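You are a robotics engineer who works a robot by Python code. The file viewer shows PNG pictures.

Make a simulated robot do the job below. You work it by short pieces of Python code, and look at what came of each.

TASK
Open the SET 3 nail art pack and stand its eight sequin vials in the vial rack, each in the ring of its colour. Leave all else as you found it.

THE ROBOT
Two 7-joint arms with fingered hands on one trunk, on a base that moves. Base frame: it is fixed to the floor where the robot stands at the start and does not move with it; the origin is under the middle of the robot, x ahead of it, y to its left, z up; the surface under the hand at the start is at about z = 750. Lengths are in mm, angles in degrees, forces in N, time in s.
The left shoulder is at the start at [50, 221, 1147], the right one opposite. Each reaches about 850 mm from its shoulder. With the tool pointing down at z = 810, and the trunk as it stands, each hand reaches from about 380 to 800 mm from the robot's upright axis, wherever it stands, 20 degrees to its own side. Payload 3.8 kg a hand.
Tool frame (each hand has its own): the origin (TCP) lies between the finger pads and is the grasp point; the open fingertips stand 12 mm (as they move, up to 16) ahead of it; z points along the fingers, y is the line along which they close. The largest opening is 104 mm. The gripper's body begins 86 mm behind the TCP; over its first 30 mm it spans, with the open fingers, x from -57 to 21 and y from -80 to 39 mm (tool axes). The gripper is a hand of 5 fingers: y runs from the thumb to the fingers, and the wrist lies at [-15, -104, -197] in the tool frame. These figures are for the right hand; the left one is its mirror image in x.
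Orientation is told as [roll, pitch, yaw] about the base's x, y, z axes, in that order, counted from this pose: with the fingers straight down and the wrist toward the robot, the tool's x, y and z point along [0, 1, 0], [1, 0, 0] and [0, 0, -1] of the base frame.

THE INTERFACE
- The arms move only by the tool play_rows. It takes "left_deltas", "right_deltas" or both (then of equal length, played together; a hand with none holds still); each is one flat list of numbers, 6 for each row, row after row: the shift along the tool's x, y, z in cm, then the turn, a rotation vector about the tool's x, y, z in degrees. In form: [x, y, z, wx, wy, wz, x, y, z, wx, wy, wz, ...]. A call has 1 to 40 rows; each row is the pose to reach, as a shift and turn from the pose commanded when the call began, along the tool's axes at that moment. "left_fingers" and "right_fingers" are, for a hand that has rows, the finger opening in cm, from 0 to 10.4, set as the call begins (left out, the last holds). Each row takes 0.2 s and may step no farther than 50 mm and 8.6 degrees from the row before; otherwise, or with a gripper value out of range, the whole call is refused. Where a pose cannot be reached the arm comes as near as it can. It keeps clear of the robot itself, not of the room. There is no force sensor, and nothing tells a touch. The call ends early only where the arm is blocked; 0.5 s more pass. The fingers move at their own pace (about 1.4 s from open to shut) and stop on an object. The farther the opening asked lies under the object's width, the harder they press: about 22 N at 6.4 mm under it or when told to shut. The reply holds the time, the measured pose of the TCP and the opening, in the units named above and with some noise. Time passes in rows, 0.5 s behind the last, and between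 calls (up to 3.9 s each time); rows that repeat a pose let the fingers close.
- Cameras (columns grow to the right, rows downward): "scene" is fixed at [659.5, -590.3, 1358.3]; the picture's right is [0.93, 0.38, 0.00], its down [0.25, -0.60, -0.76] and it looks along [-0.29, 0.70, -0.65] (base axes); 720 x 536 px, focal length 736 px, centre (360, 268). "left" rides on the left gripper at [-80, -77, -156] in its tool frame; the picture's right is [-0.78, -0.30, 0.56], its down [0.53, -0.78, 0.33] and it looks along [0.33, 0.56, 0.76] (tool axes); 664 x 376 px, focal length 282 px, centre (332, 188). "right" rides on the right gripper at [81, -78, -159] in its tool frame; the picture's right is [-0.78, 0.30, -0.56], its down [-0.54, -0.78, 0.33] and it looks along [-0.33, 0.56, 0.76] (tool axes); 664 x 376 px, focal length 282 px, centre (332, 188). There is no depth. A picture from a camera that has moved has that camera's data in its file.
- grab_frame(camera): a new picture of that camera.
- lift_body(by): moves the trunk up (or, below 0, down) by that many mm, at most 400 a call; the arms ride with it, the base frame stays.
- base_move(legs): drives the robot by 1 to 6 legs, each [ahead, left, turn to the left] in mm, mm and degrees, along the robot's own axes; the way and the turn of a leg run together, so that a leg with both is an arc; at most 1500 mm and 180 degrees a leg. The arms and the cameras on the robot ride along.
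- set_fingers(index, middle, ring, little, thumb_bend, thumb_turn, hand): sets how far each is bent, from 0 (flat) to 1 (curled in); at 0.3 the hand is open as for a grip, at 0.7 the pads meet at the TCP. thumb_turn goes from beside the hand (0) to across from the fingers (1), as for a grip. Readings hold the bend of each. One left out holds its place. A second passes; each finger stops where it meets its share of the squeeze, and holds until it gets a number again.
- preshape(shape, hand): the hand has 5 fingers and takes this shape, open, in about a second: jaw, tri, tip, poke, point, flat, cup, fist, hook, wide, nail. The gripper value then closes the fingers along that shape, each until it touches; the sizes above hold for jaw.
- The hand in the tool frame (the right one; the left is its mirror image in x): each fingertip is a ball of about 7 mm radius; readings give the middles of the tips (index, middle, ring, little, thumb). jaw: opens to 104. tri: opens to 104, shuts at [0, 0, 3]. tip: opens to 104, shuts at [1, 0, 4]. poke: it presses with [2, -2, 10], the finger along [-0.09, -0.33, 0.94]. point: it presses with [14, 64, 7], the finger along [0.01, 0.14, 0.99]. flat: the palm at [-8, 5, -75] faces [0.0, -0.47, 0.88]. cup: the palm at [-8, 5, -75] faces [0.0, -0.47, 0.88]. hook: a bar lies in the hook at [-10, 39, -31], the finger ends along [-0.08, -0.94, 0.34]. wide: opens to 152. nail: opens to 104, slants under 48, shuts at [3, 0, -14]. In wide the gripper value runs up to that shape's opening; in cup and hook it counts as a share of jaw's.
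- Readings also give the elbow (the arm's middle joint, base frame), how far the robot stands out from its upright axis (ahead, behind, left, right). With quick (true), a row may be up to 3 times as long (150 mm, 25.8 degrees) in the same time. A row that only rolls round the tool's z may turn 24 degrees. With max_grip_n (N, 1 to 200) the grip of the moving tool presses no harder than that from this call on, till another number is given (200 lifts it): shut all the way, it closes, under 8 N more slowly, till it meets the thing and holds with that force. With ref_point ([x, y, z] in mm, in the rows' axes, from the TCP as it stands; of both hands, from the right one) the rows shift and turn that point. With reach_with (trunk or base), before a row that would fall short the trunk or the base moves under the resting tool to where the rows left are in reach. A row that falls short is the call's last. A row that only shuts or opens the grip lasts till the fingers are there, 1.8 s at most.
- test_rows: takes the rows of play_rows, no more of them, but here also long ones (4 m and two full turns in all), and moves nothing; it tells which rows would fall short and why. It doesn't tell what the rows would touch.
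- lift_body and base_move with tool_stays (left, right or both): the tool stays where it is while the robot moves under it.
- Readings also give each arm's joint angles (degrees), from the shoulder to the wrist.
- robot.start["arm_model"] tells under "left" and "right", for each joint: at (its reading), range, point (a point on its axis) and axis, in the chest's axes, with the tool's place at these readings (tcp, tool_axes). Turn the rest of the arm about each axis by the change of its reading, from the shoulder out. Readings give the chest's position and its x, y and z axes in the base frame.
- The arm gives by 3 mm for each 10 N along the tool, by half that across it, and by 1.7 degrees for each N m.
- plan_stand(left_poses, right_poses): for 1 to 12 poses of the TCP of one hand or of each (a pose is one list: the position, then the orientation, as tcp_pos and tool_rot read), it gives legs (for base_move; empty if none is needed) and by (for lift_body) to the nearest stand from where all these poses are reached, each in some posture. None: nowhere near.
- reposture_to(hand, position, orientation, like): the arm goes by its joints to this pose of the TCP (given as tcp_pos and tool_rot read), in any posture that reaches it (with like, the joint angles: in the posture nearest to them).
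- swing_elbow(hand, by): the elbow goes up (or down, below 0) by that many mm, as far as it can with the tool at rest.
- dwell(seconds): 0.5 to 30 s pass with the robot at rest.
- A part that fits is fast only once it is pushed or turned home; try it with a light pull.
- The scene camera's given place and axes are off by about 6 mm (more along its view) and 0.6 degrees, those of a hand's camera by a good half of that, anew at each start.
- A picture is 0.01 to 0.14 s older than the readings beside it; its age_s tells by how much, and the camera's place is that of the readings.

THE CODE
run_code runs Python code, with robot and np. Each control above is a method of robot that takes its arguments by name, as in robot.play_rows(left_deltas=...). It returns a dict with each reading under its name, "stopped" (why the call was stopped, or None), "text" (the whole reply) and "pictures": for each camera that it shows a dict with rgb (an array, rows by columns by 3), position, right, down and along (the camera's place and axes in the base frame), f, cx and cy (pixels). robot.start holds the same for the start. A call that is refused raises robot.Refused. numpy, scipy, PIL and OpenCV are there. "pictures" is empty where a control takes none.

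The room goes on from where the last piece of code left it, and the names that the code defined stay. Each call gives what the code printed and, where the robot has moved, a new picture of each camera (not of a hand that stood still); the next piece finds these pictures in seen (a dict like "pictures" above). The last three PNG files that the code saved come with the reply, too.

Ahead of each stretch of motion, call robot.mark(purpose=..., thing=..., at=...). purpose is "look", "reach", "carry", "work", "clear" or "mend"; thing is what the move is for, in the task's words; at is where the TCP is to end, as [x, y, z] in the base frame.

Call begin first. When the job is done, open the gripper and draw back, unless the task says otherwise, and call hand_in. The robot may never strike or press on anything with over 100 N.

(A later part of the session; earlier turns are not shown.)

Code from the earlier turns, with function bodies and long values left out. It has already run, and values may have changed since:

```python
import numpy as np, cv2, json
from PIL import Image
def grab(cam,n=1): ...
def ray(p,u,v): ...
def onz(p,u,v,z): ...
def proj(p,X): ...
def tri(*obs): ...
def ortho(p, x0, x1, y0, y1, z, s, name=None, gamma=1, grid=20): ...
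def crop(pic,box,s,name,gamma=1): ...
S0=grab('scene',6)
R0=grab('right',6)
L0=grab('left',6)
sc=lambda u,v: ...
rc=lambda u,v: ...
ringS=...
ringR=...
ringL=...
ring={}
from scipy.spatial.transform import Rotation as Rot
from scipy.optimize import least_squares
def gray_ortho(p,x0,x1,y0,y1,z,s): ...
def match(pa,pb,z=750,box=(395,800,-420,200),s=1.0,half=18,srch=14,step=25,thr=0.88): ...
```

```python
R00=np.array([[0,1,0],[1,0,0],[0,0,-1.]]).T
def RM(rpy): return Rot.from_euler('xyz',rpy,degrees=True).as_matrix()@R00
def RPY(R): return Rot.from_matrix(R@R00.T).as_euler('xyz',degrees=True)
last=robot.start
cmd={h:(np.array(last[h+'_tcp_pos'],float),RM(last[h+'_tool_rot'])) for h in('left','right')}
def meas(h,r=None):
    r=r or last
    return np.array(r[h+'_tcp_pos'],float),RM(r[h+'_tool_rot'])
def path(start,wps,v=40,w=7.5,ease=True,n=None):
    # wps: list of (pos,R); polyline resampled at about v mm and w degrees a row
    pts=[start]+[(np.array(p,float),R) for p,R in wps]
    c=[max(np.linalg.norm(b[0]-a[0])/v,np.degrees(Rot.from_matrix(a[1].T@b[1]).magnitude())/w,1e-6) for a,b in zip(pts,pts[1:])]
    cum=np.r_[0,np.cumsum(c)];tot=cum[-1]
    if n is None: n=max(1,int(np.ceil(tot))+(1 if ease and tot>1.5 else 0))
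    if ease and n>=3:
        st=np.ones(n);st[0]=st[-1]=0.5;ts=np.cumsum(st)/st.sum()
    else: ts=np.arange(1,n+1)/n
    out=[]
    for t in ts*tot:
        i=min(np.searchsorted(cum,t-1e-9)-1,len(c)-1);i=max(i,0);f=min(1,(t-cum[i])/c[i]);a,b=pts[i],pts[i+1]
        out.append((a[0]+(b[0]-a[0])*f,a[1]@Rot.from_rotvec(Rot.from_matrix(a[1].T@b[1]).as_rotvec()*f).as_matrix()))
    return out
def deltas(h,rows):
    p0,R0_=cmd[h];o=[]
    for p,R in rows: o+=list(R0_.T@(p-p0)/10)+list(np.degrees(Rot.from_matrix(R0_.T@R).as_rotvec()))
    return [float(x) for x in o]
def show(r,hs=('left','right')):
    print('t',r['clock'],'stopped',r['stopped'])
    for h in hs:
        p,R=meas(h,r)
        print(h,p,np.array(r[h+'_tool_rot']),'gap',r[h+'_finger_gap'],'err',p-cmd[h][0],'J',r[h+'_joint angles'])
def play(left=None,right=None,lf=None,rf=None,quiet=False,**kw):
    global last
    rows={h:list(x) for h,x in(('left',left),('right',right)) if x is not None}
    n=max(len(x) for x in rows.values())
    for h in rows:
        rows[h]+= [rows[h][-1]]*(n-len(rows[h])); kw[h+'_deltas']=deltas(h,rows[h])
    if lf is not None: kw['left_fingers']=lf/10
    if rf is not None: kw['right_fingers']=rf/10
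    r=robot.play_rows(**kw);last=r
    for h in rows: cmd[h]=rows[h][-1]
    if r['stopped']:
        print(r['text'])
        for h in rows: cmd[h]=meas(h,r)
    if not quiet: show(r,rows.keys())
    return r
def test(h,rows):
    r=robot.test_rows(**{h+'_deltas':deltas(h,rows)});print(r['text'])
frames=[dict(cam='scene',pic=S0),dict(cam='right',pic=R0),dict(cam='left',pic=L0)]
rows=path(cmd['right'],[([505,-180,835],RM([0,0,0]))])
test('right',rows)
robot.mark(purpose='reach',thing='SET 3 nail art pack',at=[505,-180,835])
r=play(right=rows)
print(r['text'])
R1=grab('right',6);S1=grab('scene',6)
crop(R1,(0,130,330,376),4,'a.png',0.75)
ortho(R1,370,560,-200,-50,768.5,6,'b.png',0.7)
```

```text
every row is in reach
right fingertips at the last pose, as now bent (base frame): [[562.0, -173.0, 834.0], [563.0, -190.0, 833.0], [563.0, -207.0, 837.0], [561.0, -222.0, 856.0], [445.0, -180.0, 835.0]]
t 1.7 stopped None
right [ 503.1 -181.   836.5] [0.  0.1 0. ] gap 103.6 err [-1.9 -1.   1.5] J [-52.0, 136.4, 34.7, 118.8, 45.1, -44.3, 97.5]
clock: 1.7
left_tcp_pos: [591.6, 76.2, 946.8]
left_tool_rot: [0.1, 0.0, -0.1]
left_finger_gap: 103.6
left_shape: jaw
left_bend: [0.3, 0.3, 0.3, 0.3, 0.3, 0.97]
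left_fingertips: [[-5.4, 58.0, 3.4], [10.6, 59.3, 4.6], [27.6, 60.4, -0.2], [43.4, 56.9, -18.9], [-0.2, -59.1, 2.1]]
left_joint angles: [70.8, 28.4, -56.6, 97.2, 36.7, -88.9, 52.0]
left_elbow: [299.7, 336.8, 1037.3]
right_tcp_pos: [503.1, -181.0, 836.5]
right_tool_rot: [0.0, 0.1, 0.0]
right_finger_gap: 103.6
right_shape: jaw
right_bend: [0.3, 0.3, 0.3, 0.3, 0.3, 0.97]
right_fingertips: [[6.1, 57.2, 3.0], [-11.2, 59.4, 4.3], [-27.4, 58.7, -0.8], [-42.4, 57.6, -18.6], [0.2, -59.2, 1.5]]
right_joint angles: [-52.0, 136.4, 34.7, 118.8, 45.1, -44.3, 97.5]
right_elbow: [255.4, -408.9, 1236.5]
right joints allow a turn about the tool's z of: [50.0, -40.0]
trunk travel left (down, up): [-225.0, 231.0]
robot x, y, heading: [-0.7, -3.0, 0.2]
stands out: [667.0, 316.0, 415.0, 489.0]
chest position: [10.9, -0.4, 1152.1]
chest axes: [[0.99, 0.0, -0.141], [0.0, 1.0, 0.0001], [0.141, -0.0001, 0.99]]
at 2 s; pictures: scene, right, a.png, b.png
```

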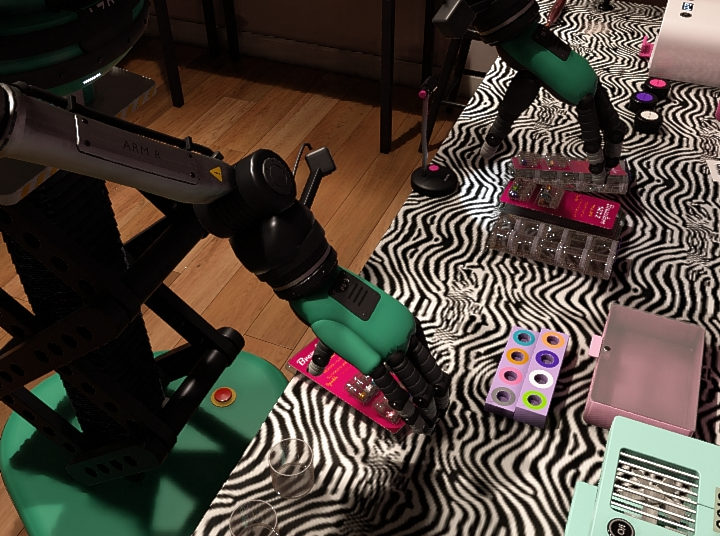

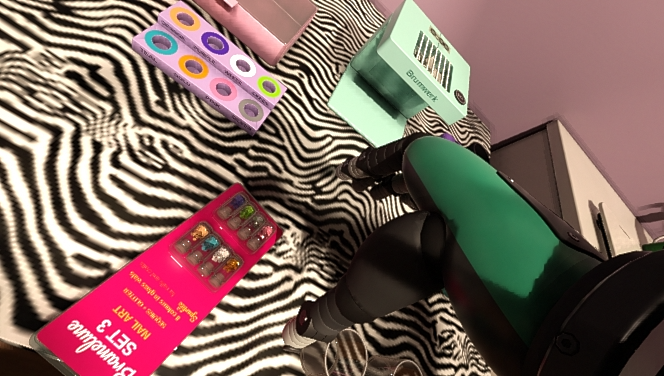

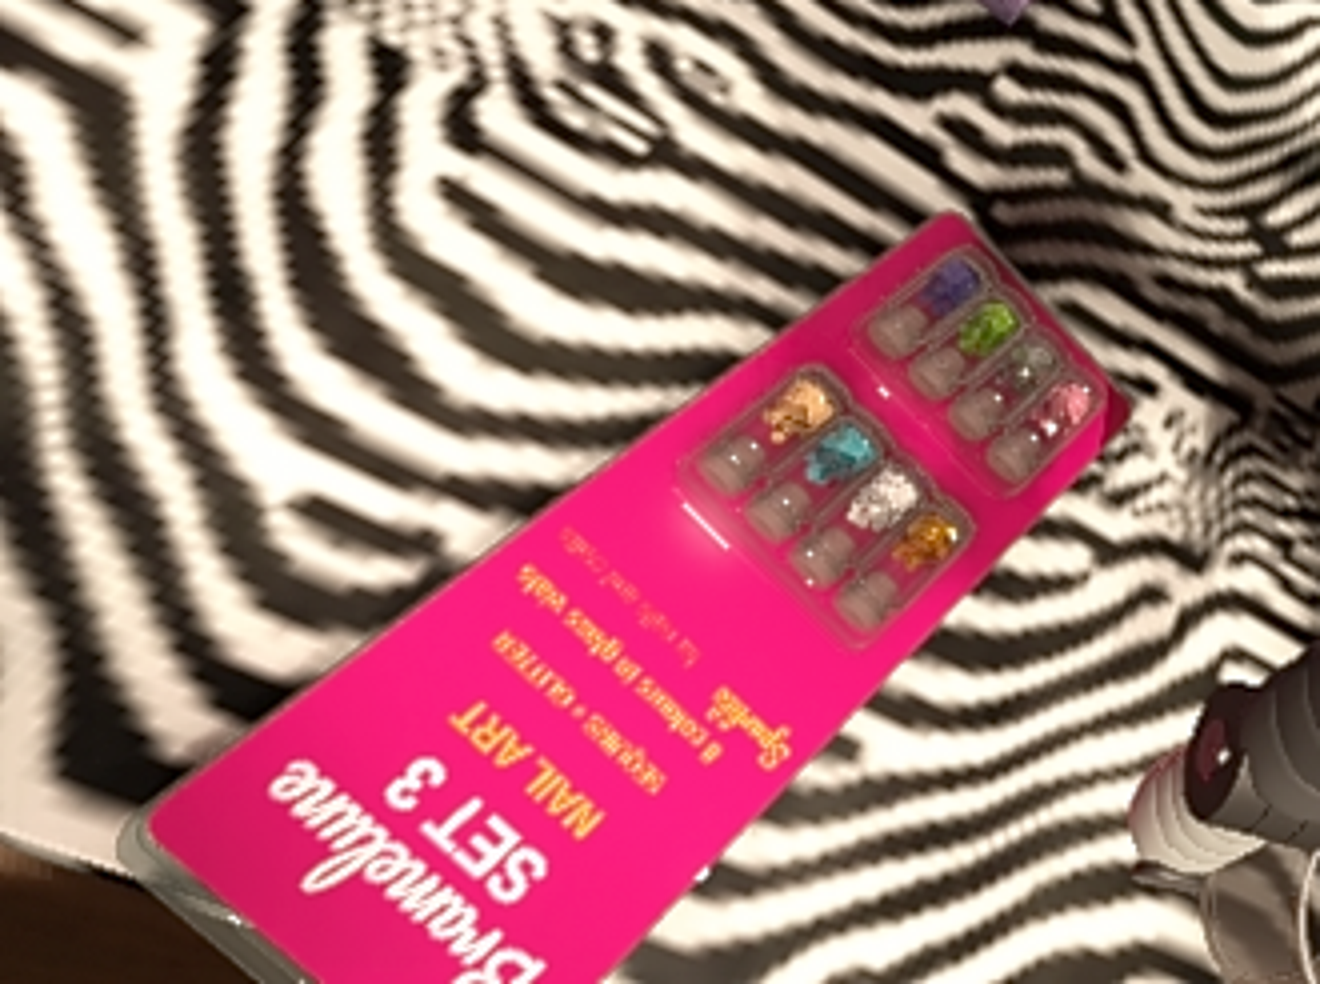

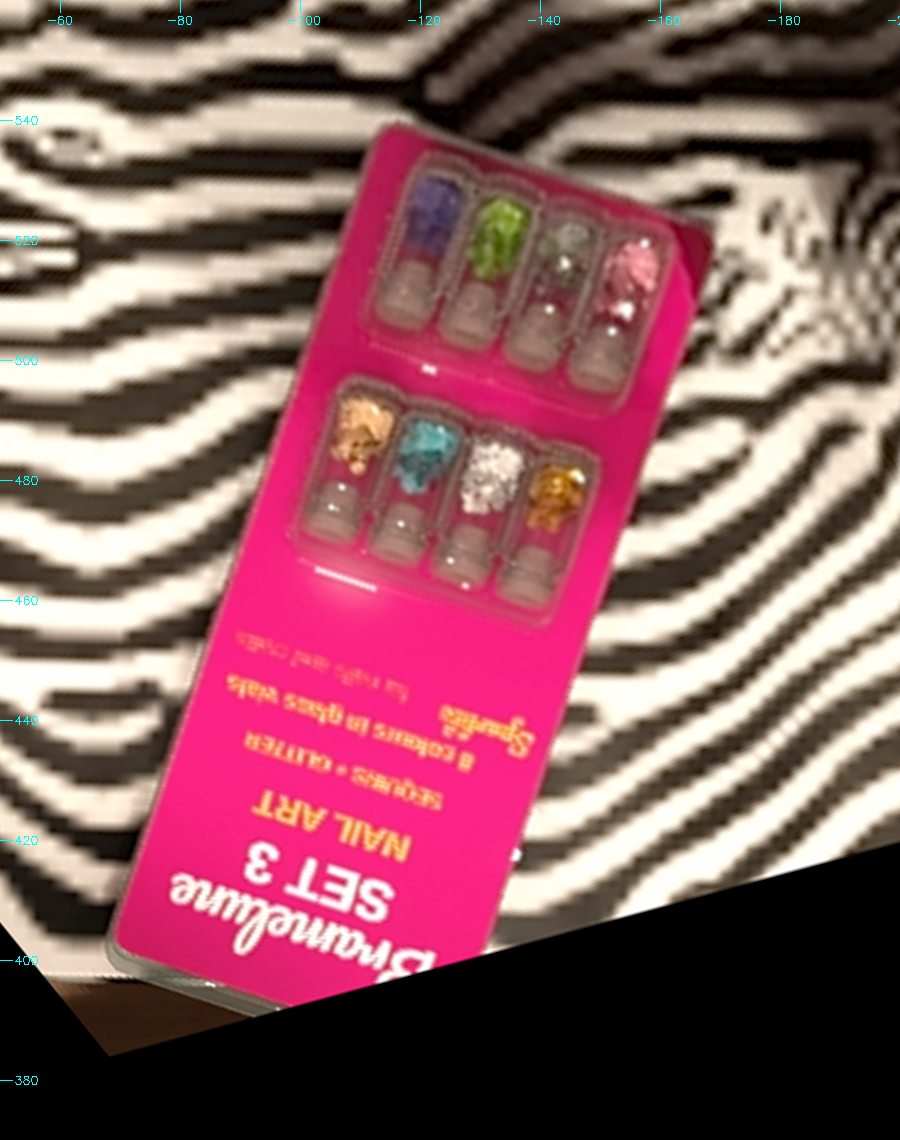

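```python
frames+=[dict(cam='right',pic=R1),dict(cam='scene',pic=S1)]
crop(R1,(180,170,300,290),10,'a.png',0.55)
crop(R1,(10,290,130,376),10,'b.png',0.55)
crop(S1,(275,325,425,445),8,'c.png',0.55)
```

```text
at 2 s; pictures: a.png, b.png, c.png
```

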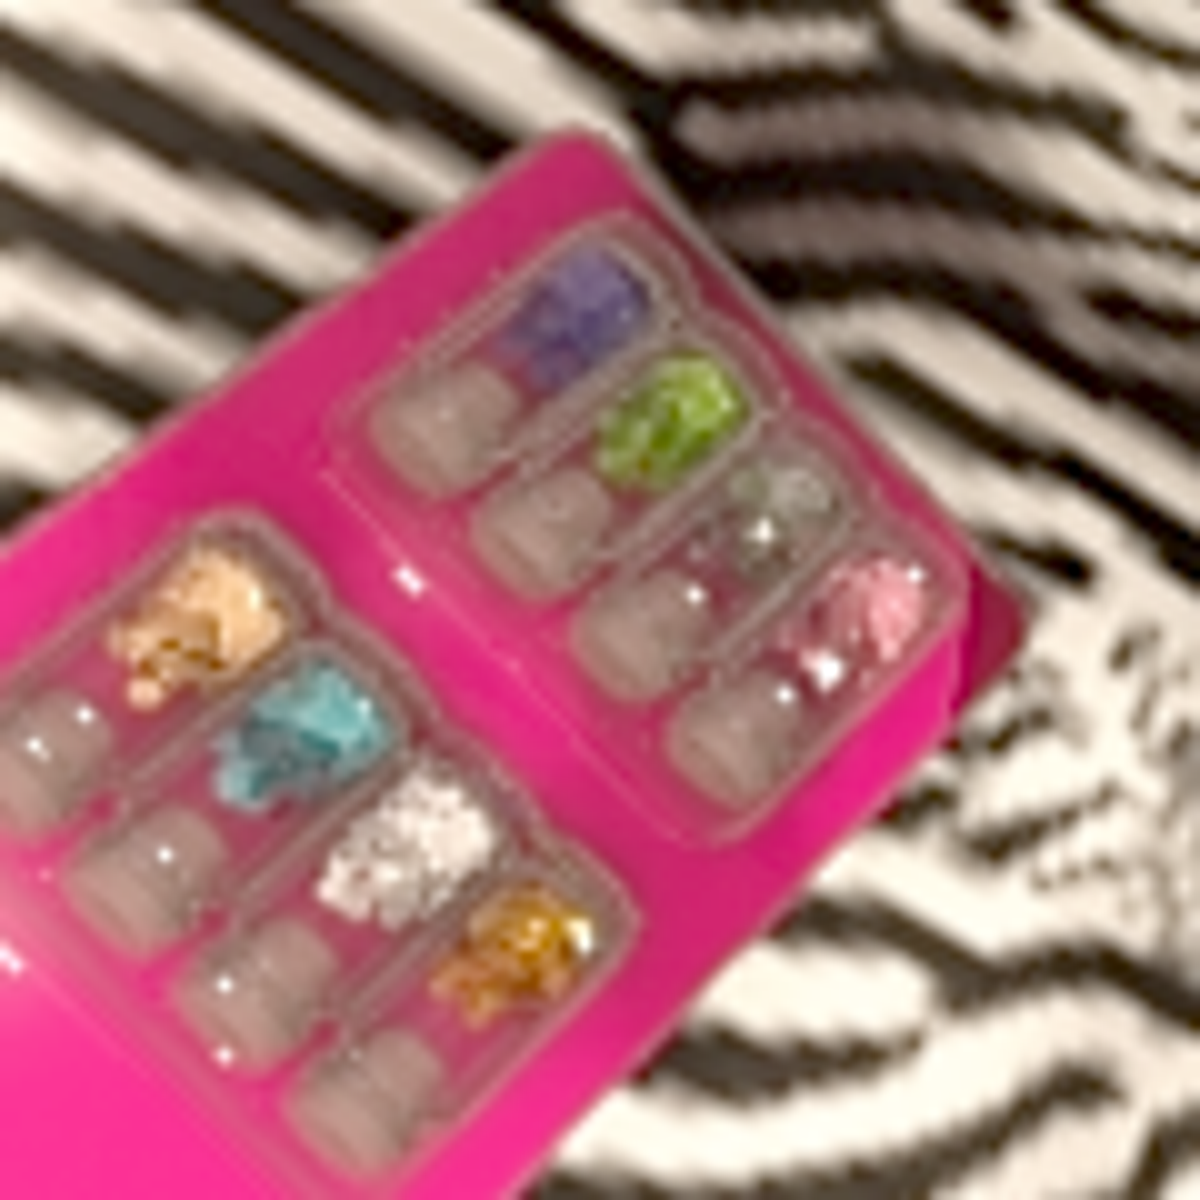

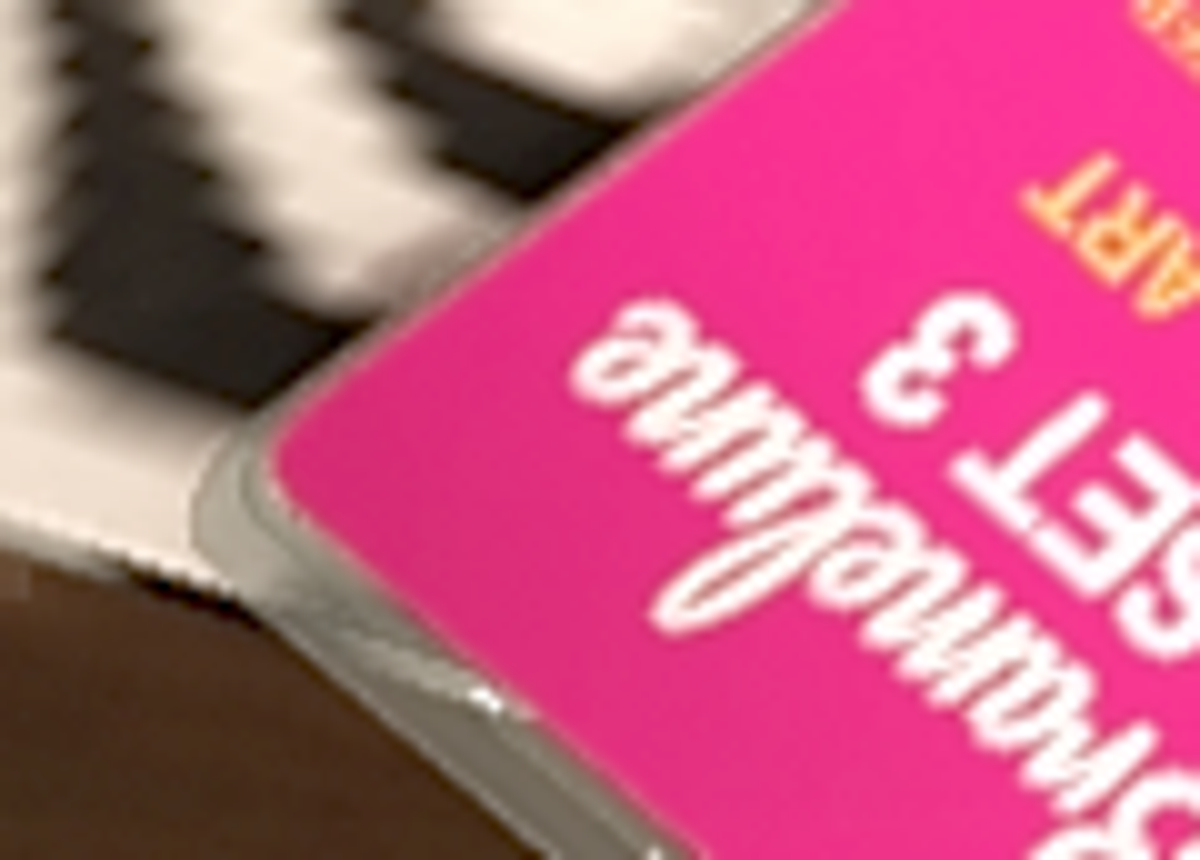

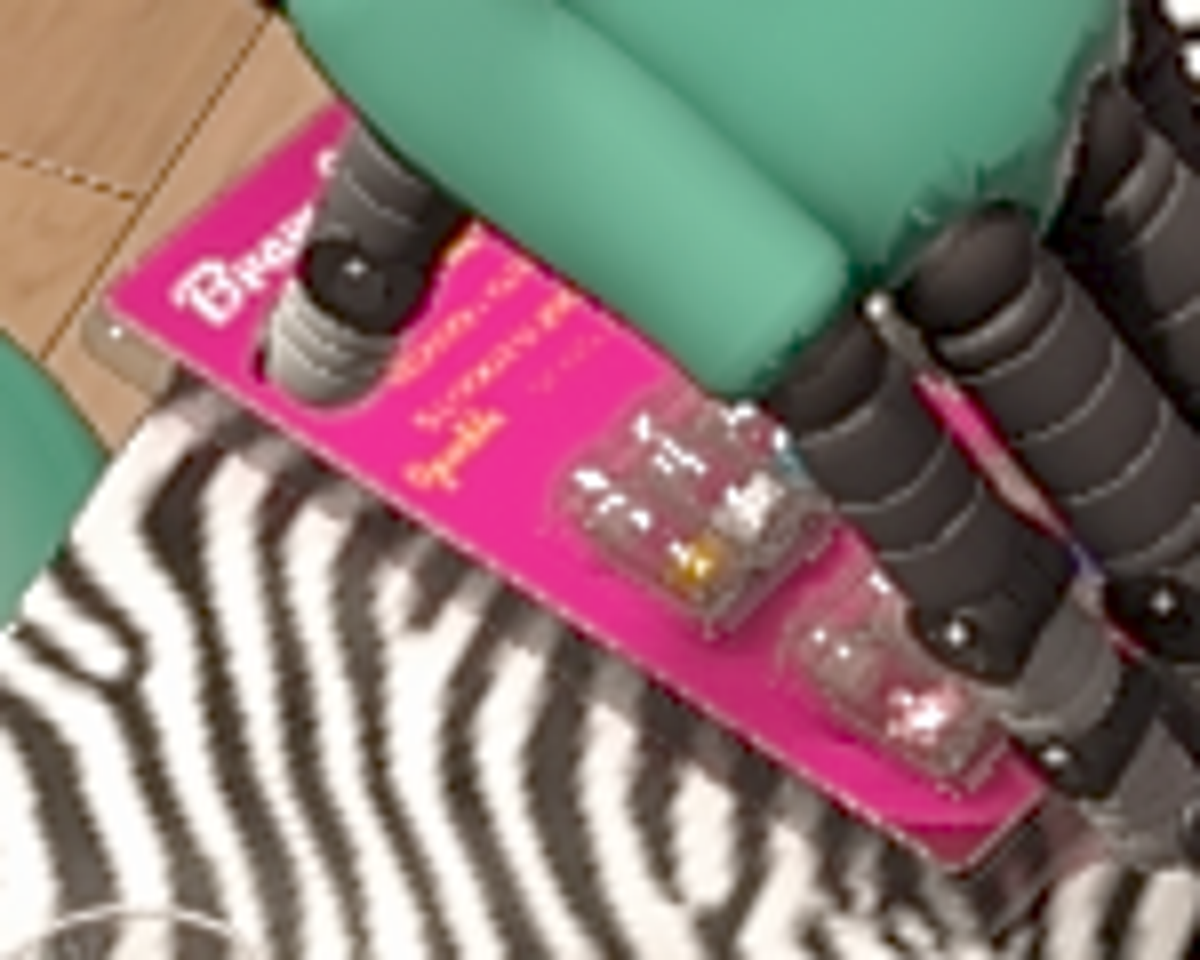

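```python
crop(R1,(125,0,295,140),7,'a.png',0.9)
crop(S1,(480,140,640,290),8,'b.png',0.5)
```

```text
at 2 s; pictures: a.png, b.png
```

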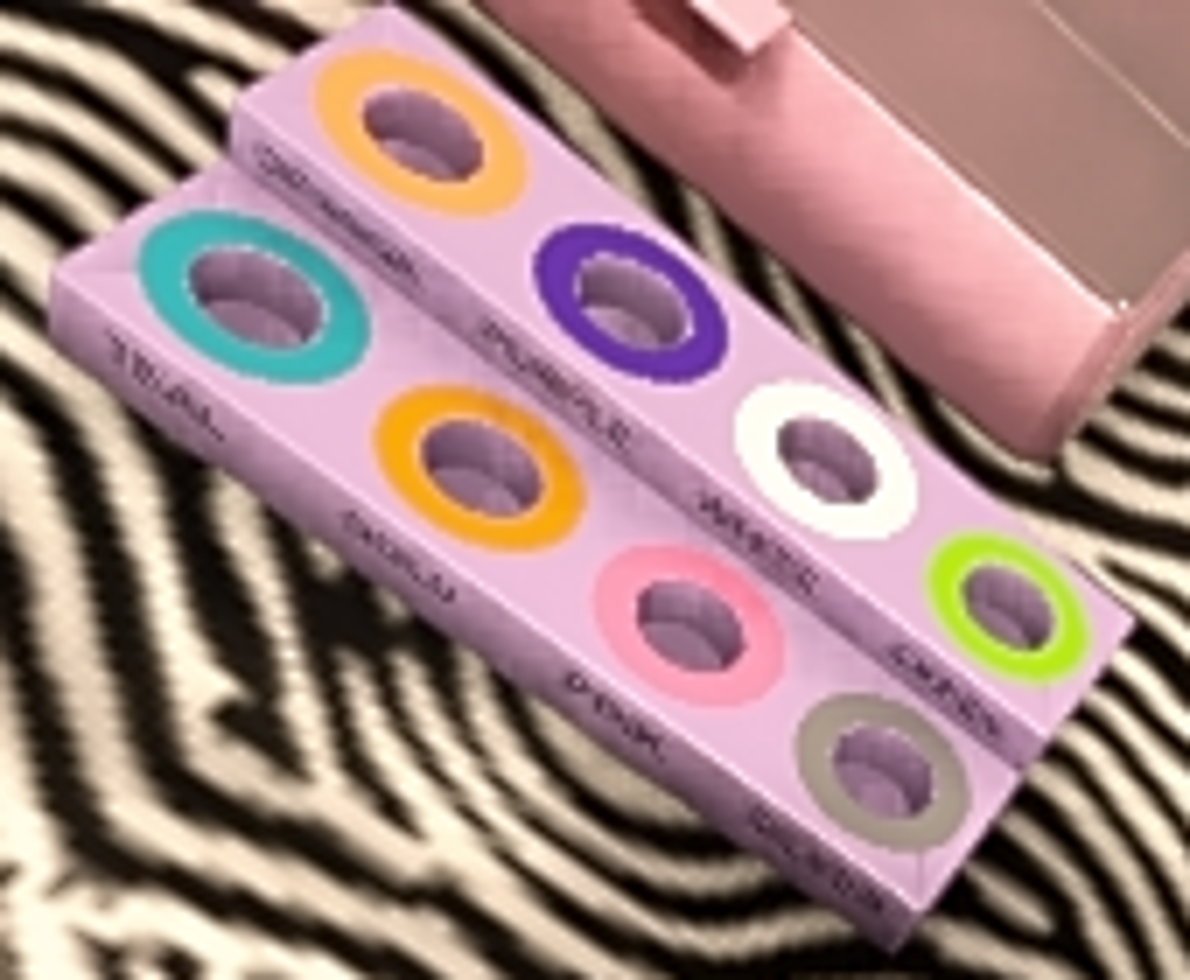

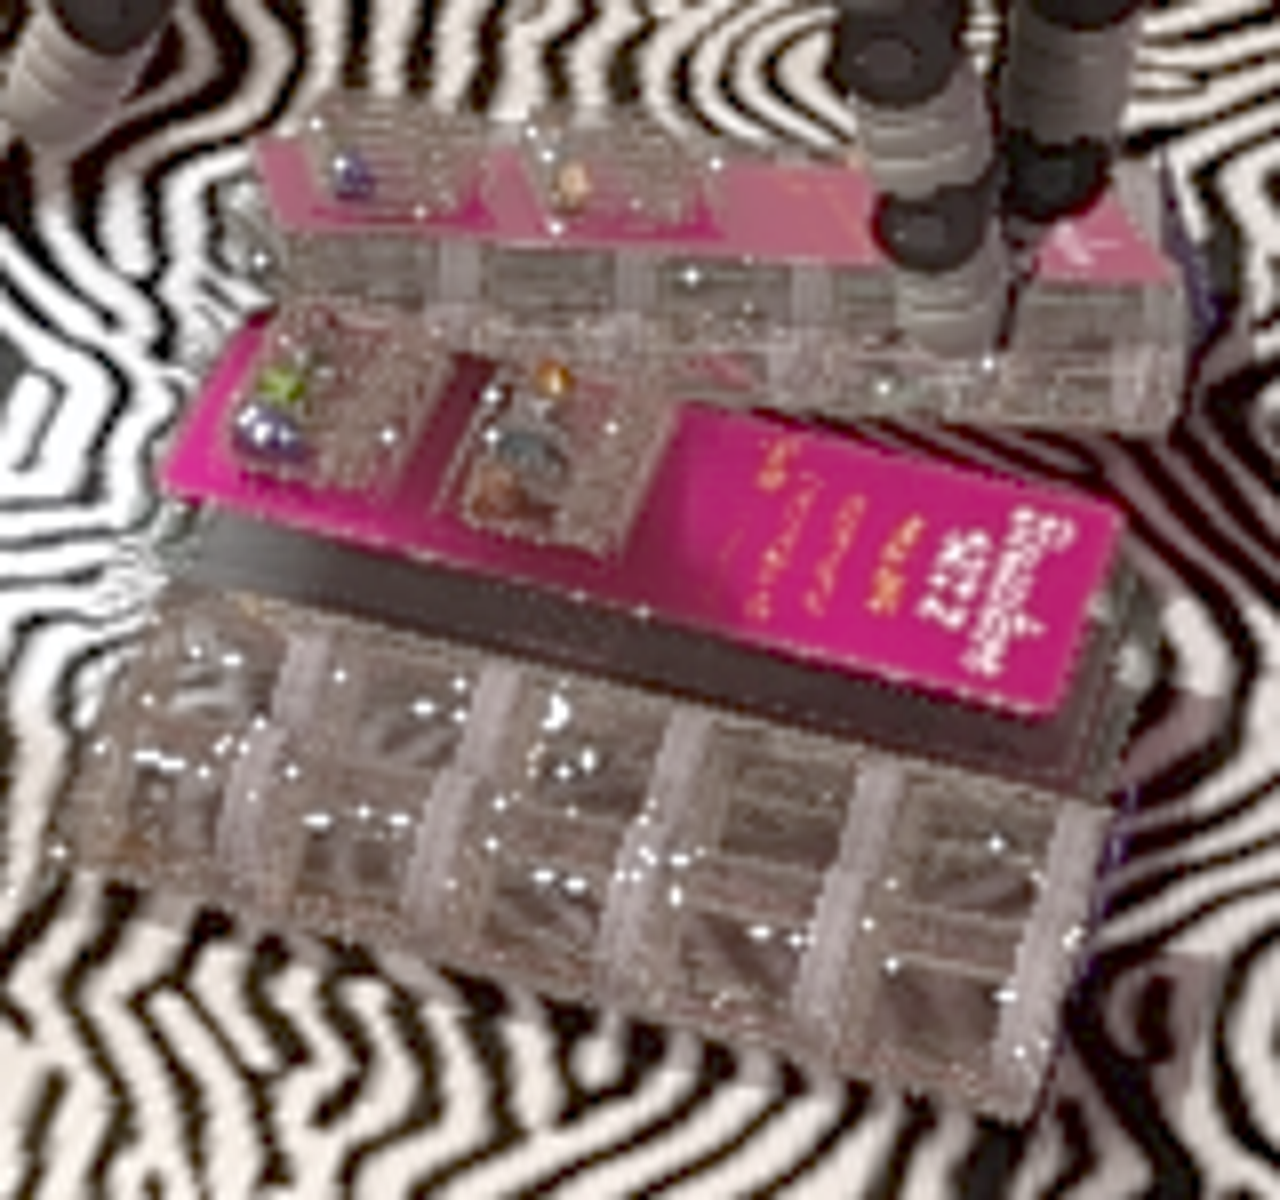

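```python
np.set_printoptions(precision=2,suppress=True,linewidth=150)
def camR(p): return np.stack([p['right'],p['down'],p['along']],1)
def orth(M):
    u,s,vt=np.linalg.svd(M);return u@vt
def apply(p,e,n=None):
    Rm=orth(camR(p));pos=np.array(p['position'],float)
    if n is not None:
        # hand pose noise about the TCP (approx. 190 mm ahead of camera)
        c=pos+Rm@np.array([0,35,190.]);Q=Rot.from_rotvec(np.radians(n[3:])).as_matrix()
        pos=c+Q@(pos-c)+n[:3];Rm=Q@Rm
    q=dict(p);q['position']=pos+Rm@e[:3];Rm=Rm@Rot.from_rotvec(np.radians(e[3:6])).as_matrix()
    q['right'],q['down'],q['along']=Rm.T;return q
def onzv(p,uv,z):
    d=p['along']+((uv[:,0]-p['cx'])/p['f'])[:,None]*p['right']+((uv[:,1]-p['cy'])/p['f'])[:,None]*p['down']
    return p['position']+d*((z-p['position'][2])/d[:,2])[:,None]
E={c:np.zeros(6) for c in('scene','right','left')};ZT=750.
HF=[('right',R0),('left',L0),('right',R1)]  # hand frames
MS={}
def addmatch(i,Sp):
    c,p=HF[i];M=match(apply(Sp,E['scene']),apply(p,E[c]),z=ZT,step=15,half=14,srch=12);MS[i]=M;print(i,c,len(M))
for i in range(3): addmatch(i,S0)
extra=[]  # functions of (E,zt,cams) giving residuals
def ba(verbose=True,zsig=3):
    global ZT,NZ
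    n=len(HF)
    def unpack(x): return dict(scene=x[:6],right=x[6:12],left=x[12:18]),750+x[18],x[19:].reshape(n,6)
    def res(x,split=False):
        e,z,nz=unpack(x);s=apply(S0,e['scene']);o=[]
        cams=[apply(p,e[c],nz[i]) for i,(c,p) in enumerate(HF)]
        for i,M in MS.items():
            if len(M)==0: continue
            d=(onzv(s,M[:,:2],z)-onzv(cams[i],M[:,2:4],z))[:,:2].ravel()/0.4
            o.append(d/(1+(d/2)**2)**0.5*min(1,(60/len(M))**.5) if not split else d*0.4)
        if split: return o
        for f in extra: o.append(f(e,z,s,cams))
        o+=[x[:3]/[4,4,6],x[3:6]/0.5,x[6:9]/2.5,x[9:12]/0.35,x[12:15]/2.5,x[15:18]/0.35,[x[18]/zsig],(nz[:,:3]/0.3).ravel(),(nz[:,3:]/0.06).ravel()]
        return np.concatenate(o)
    x0=np.r_[E['scene'],E['right'],E['left'],ZT-750,np.zeros(6*n)]
    # first a plain fit, then the robust one
    def res0(x):
        r=res(x);k=np.concatenate(res(x,True));r[:len(k)]=k/(1+(k/6)**2)**.25/0.6;return r
    x=least_squares(res0,x0).x
    so=least_squares(res,x);x=so.x
    e,ZT,NZ=unpack(x);E.update({k:v.copy() for k,v in e.items()})
    if verbose:
        sd=np.sqrt(np.diag(np.linalg.inv(so.jac.T@so.jac)))
        print(E,ZT);print('sd',sd[:19]);print([round(float(np.median(abs(d))),2) for d in res(x,True)]);print(NZ)
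ba()
for i in range(3): addmatch(i,S0)
ba()
```

```text
0 right 155
1 left 163
2 right 114
{'scene': array([-0.64, -1.32, -1.66, -0.58,  0.19,  0.53]), 'right': array([-5.18, -0.15,  3.62,  0.01,  0.45, -0.45]), 'left': array([-1.15, -3.37, -5.93, -0.12,  0.22,  0.12])} 748.1782191232652
sd [2.21 1.72 2.26 0.05 0.13 0.11 1.68 1.69 1.55 0.12 0.09 0.13 1.7  1.77 1.57 0.16 0.15 0.15 1.59]
[0.11, 0.12, 0.12]
[[ 0.04 -0.11 -0.21 -0.02  0.03 -0.03]
 [-0.   -0.04  0.09 -0.    0.01 -0.  ]
 [-0.03  0.15  0.13 -0.01 -0.04  0.03]]
0 right 174
1 left 183
2 right 123
{'scene': array([-0.79, -1.56, -1.9 , -0.58,  0.21,  0.53]), 'right': array([-5.52,  0.25,  3.57,  0.09,  0.4 , -0.4 ]), 'left': array([-1.53, -3.95, -6.04, -0.23,  0.16,  0.21])} 747.7261029236769
sd [2.15 1.68 2.22 0.05 0.13 0.1  1.68 1.67 1.55 0.12 0.09 0.13 1.67 1.75 1.56 0.15 0.12 0.14 1.59]
[0.08, 0.04, 0.05]
[[ 0.01 -0.2  -0.28 -0.04  0.03 -0.04]
 [ 0.   -0.04  0.1   0.    0.02 -0.  ]
 [-0.01  0.24  0.2   0.02 -0.04  0.04]]
at 2 s; pictures: none, as the robot has not moved
```

```python
def C(p,c): return apply(p,E[c])
s0,r0,r1,l0,s1=C(S0,'scene'),C(R0,'right'),C(R1,'right'),C(L0,'left'),C(S1,'scene')
sc=lambda u,v:(s0,320+u/9,330+v/9); rc=lambda u,v:(r0,u/7,130+v/7); r1c=lambda u,v:(r1,180+u/10,170+v/10)
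print('tab corner',tri(sc(675,940),rc(1165,330),r1c(1035,612)))
print('tab hyp end right',tri(sc(615,882),rc(1097,374),r1c(948,718)))
print('far left',tri(sc(992,607),rc(905,70),r1c(578,115)))
for n,a,b,c in [('peach',(560,405),(645,275),(205,620)),('teal',(500,462),(695,333),(305,735)),('white',(435,522),(752,388),(412,850)),('gold',(378,588),(808,440),(520,950)),('purple',(820,570),(885,158),(580,315)),('green',(765,630),(935,207),(672,420)),('pink',(630,757),(1035,310),(865,610))]:
    print(n,tri(sc(*a),rc(*b),r1c(*c)))
print('hdr right',tri((s1,275+98/8,325+300/8),rc(145,955)))
print('gray bottom corners',onz(*sc(715,1007),ZT),onz(*sc(1020,680),ZT),onz(s1,275+80/8,325+340/8,ZT),onz(*rc(130,990),ZT),onz(r1,10+185/10,290+520/10,ZT))
for k in ringS:
    a=(s0,470+ringS[k][0]/8,310+ringS[k][1]/8);b=(r0,40+ringR[k][0]/8,ringR[k][1]/8);c=(l0,420+ringL[k][0]/5,130+ringL[k][1]/5)
    X,e=tri(a,b,c);ring[k]=X;print(k,X,e)
# median of many frames for least noise
Sx=C(grab('scene',30),'scene')
crop(Sx,(280,345,330,395),20,'a.png',0.5)
crop(s0,(370,385,440,450),16,'b.png',0.45)
```

```text
tab corner (array([ 525.09, -169.08,  758.43]), [array([ 0.7, -0.3]), array([-0.1,  0.4]), array([0.1, 0.3])])
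tab hyp end right (array([ 513.93, -165.  ,  757.25]), [array([-1.8,  0.3]), array([ 0.6, -0.5]), array([-0.7, -1.3])])
far left (array([ 542.83, -112.03,  758.6 ]), [array([ 0.2, -0.5]), array([0.8, 0.4]), array([-0.6, -0. ])])
peach (array([ 488.42, -108.94,  766.67]), [array([ 0.2, -0.1]), array([-0. ,  0.2]), array([0.1, 0.1])])
teal (array([ 484.61, -119.19,  765.99]), [array([ 0., -0.]), array([0.1, 0. ]), array([-0.1,  0. ])])
white (array([ 480.96, -130.18,  766.  ]), [array([ 0.2, -0.1]), array([-0. ,  0.2]), array([ 0.1, -0.1])])
gold (array([ 478.18, -140.86,  765.21]), [array([ 0.2, -0.2]), array([0.2, 0.3]), array([-0.1, -0.1])])
purple (array([ 524.3 , -120.49,  765.81]), [array([ 0. , -0.1]), array([0. , 0.1]), array([ 0. , -0.1])])
green (array([ 521.06, -130.98,  765.63]), [array([-0.2, -0. ]), array([-0. ,  0.4]), array([ 0.1, -0.7])])
pink (array([ 513.93, -152.93,  766.22]), [array([ 0.9, -0.5]), array([0.2, 0.4]), array([-0.1,  0.6])])
hdr right (array([ 383.66, -123.53,  758.13]), [array([ 0.1, -0. ]), array([0. , 0.1])])
gray bottom corners [ 529.3  -169.01  747.73] [ 546.99 -113.14  747.73] [ 379.78 -122.99  747.73] [ 379.6  -122.58  747.73] [398.18 -65.57 747.73]
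teal [614.82   3.02 763.04] [array([-0.1, -0.3]), array([0.7, 0.4]), array([-0.3,  0.2])]
gold [614.32 -26.86 762.87] [array([-0. , -0.3]), array([0.6, 0.4]), array([-0.3,  0.2])]
pink [613.63 -56.92 763.01] [array([ 0. , -0.4]), array([0.4, 0.4]), array([-0.3,  0.1])]
grey [613.01 -86.73 763.01] [array([-0. , -0.4]), array([0.3, 0.4]), array([-0.4, -0. ])]
peach [645.76   2.42 771.65] [array([-0. , -0.3]), array([0.5, 0.5]), array([-0.3,  0.1])]
purple [645.29 -27.51 772.01] [array([-0.1, -0.3]), array([0.6, 0.4]), array([-0.4,  0.1])]
white [644.59 -57.44 771.89] [array([-0. , -0.3]), array([0.5, 0.3]), array([-0.3,  0.2])]
green [644.02 -87.43 772.09] [array([ 0. , -0.3]), array([0.4, 0.3]), array([-0.3,  0.1])]
at 2 s; pictures: a.png, b.png
```

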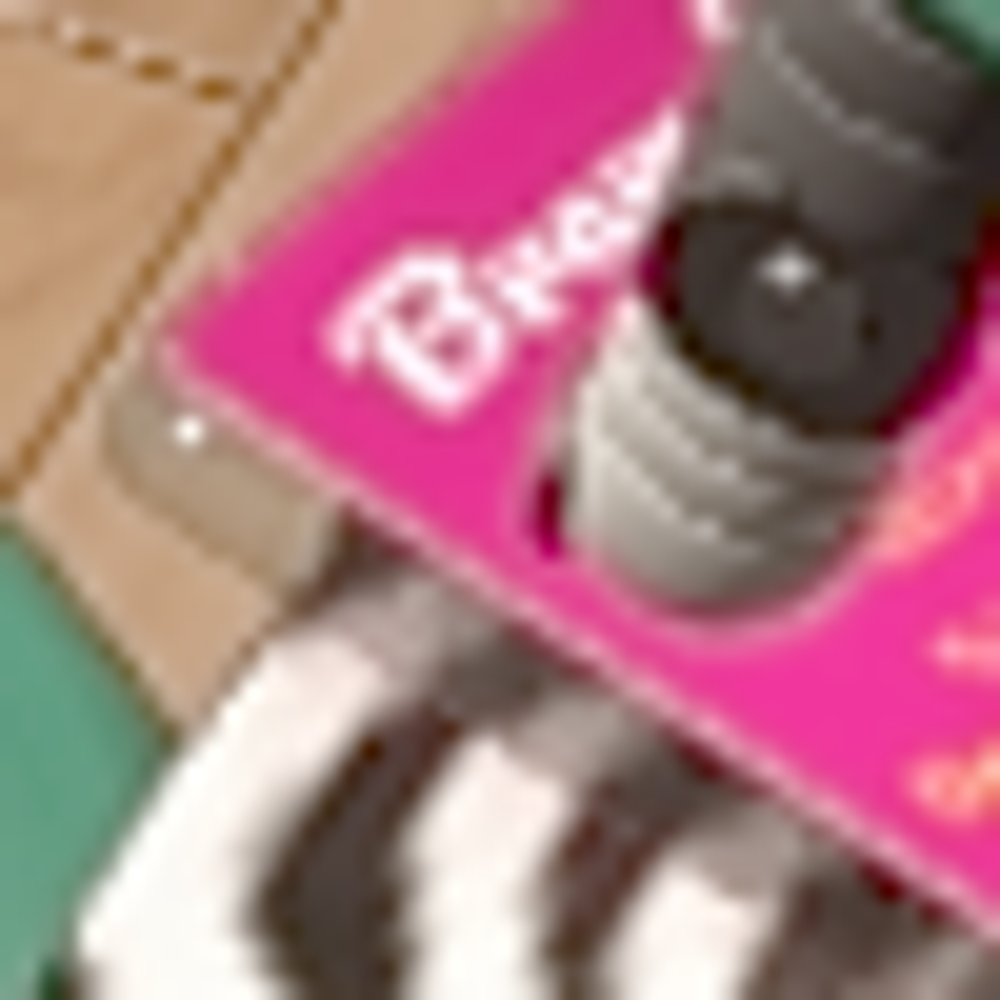

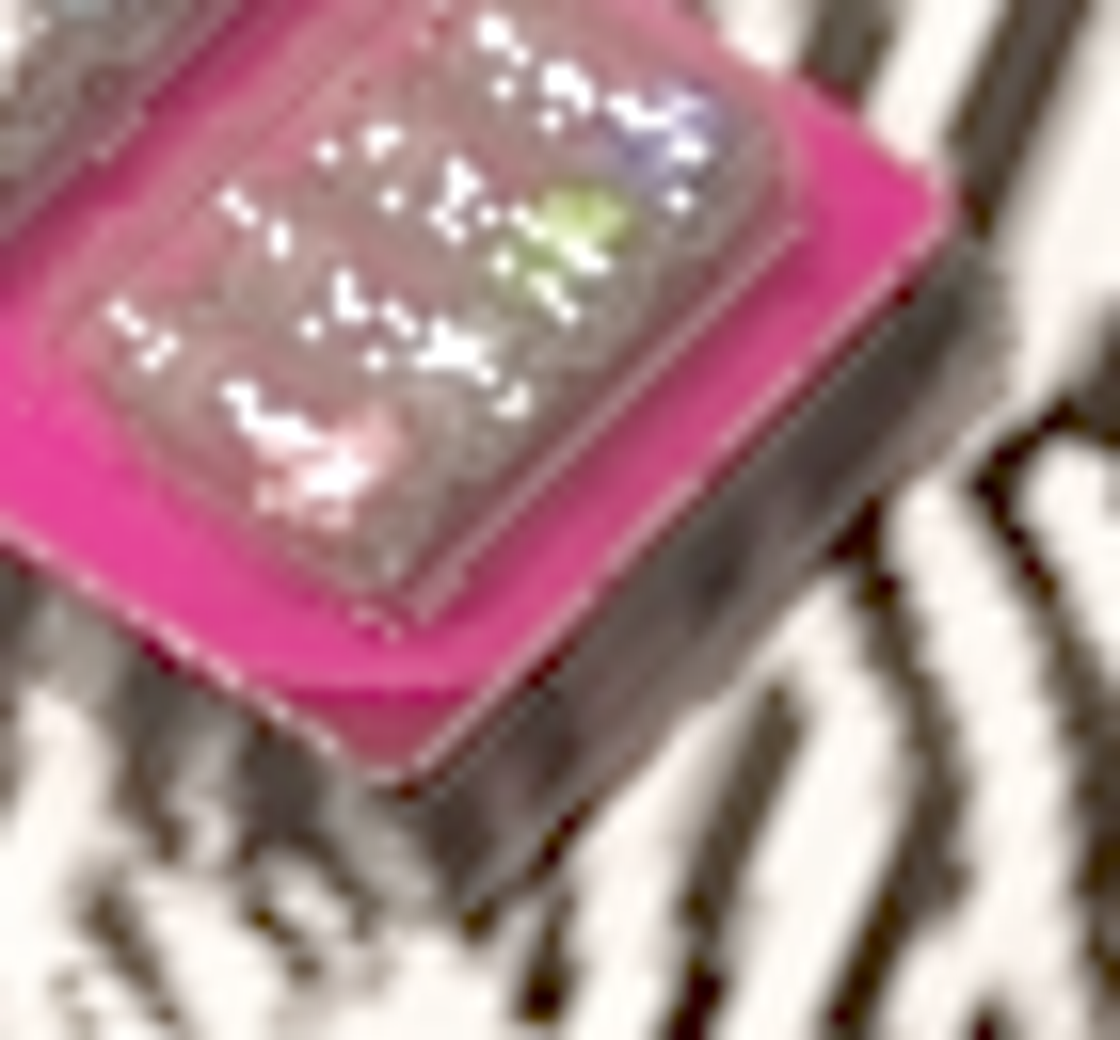

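```python
print('glass1',tri((s0,290.5,456),(r0,194,258)))
print('glass2',tri((s0,253,519),(r0,245.5,286)))
print('edge',onz(s0,330,312,ZT),onz(s0,192,536,ZT),onz(s0,400,200,ZT))
a=ortho(r0,330,800,-600,100,ZT,1.6,None,0.8,grid=50);Image.fromarray(a).save('a.png')
a=ortho(s0,330,860,-400,400,ZT,1.5,None,0.8,grid=50);Image.fromarray(a).save('b.png')
def pose(yaw,pitch=0,lean=0):
    # yaw about base z; pitch: fingers swing forward (toward tool y); lean: the hand's top swings toward tool +x
    return RM([0,0,yaw])@Rot.from_euler('x',-pitch,degrees=True).as_matrix()@Rot.from_euler('y',-lean,degrees=True).as_matrix()
print(pose(0,45),pose(73,0,45))
CAM=dict(right=(np.array([81,-78,-159.]),),left=(np.array([-80,-77,-156.]),))
p_,R_=meas('right');CR={}
CR['right']=(R_.T@(r1['position']-p_),R_.T@camR(r1))
p_,R_=meas('left');CR['left']=(R_.T@(l0['position']-p_),R_.T@camR(l0))
def vcam(h,p,R):
    t,Q=CR[h];M=R@Q;return dict(position=np.array(p)+R@t,right=M[:,0],down=M[:,1],along=M[:,2],f=281.5,cx=332,cy=188)
for p,R in [([570,-170,815],pose(73,45)),([545,-170,810],pose(60,45)),([560,-180,810],pose(90,45))]:
    v=vcam('right',p,R);print(v['position'],proj(v,[[525,-169,758],[543,-112,758],[384,-124,758]]),p+R@[-15,-104,-197])
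    test('right',[(np.array(p,float),R)])
```

```text
glass1 (array([ 449.5 , -246.62,  785.68]), [array([ 0.2, -0.1]), array([0. , 0.2])])
glass2 (array([ 446.93, -314.7 ,  783.78]), [array([ 0.4, -0.1]), array([0. , 0.3])])
edge [390.99 -25.16 747.73] [ 390.45 -332.64  747.73] [392.74 218.89 747.73]
[[ 0.    0.71  0.71]
 [ 1.    0.    0.  ]
 [ 0.    0.71 -0.71]] [[-0.68  0.29  0.68]
 [ 0.21  0.96 -0.21]
 [-0.71  0.   -0.71]]
[ 441.48 -298.12  867.87] [[226.67 292.06]
 [239.33 242.64]
 [-87.05 143.19]] [ 522.12 -377.92  880.76]
right hand would fall short: row 1 (row 1: joint 1, 7 at its end (1 is at the shoulder); short by 34.0 mm and 42.0 degrees; another posture of the arm reaches the last pose; with reach_with the robot looks for a place from which the rows are in reach)
right fingertips at the last pose, as now bent (base frame): [[575.0, -126.0, 855.0], [592.0, -130.0, 855.0], [607.0, -138.0, 858.0], [618.0, -156.0, 870.0], [557.0, -208.0, 773.0]]
[ 390.95 -265.93  862.87] [[267.99 299.89]
 [256.15 244.06]
 [-79.66 194.75]] [ 451.57 -361.82  875.76]
right hand would fall short: row 1 (row 1: joint 1, 7 at its end (1 is at the shoulder); short by 18.0 mm and 26.0 degrees; another posture of the arm reaches the last pose; with reach_with the robot looks for a place from which the rows are in reach)
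right fingertips at the last pose, as now bent (base frame): [[560.0, -129.0, 850.0], [575.0, -136.0, 850.0], [589.0, -147.0, 853.0], [594.0, -167.0, 865.0], [523.0, -204.0, 768.0]]
[ 474.55 -340.1   862.87] [[247.24 269.27]
 [270.77 240.81]
 [ 66.57 134.1 ]] [ 575.   -392.84  875.76]
right hand would fall short: row 1 (row 1: joint 1, 2 at its end (1 is at the shoulder); short by 17.0 mm and 25.0 degrees; another posture of the arm reaches the last pose; with reach_with the robot looks for a place from which the rows are in reach)
right fingertips at the last pose, as now bent (base frame): [[552.0, -136.0, 850.0], [569.0, -135.0, 850.0], [586.0, -138.0, 853.0], [602.0, -152.0, 865.0], [559.0, -220.0, 768.0]]
at 2 s; pictures: scene, a.png, b.png
```

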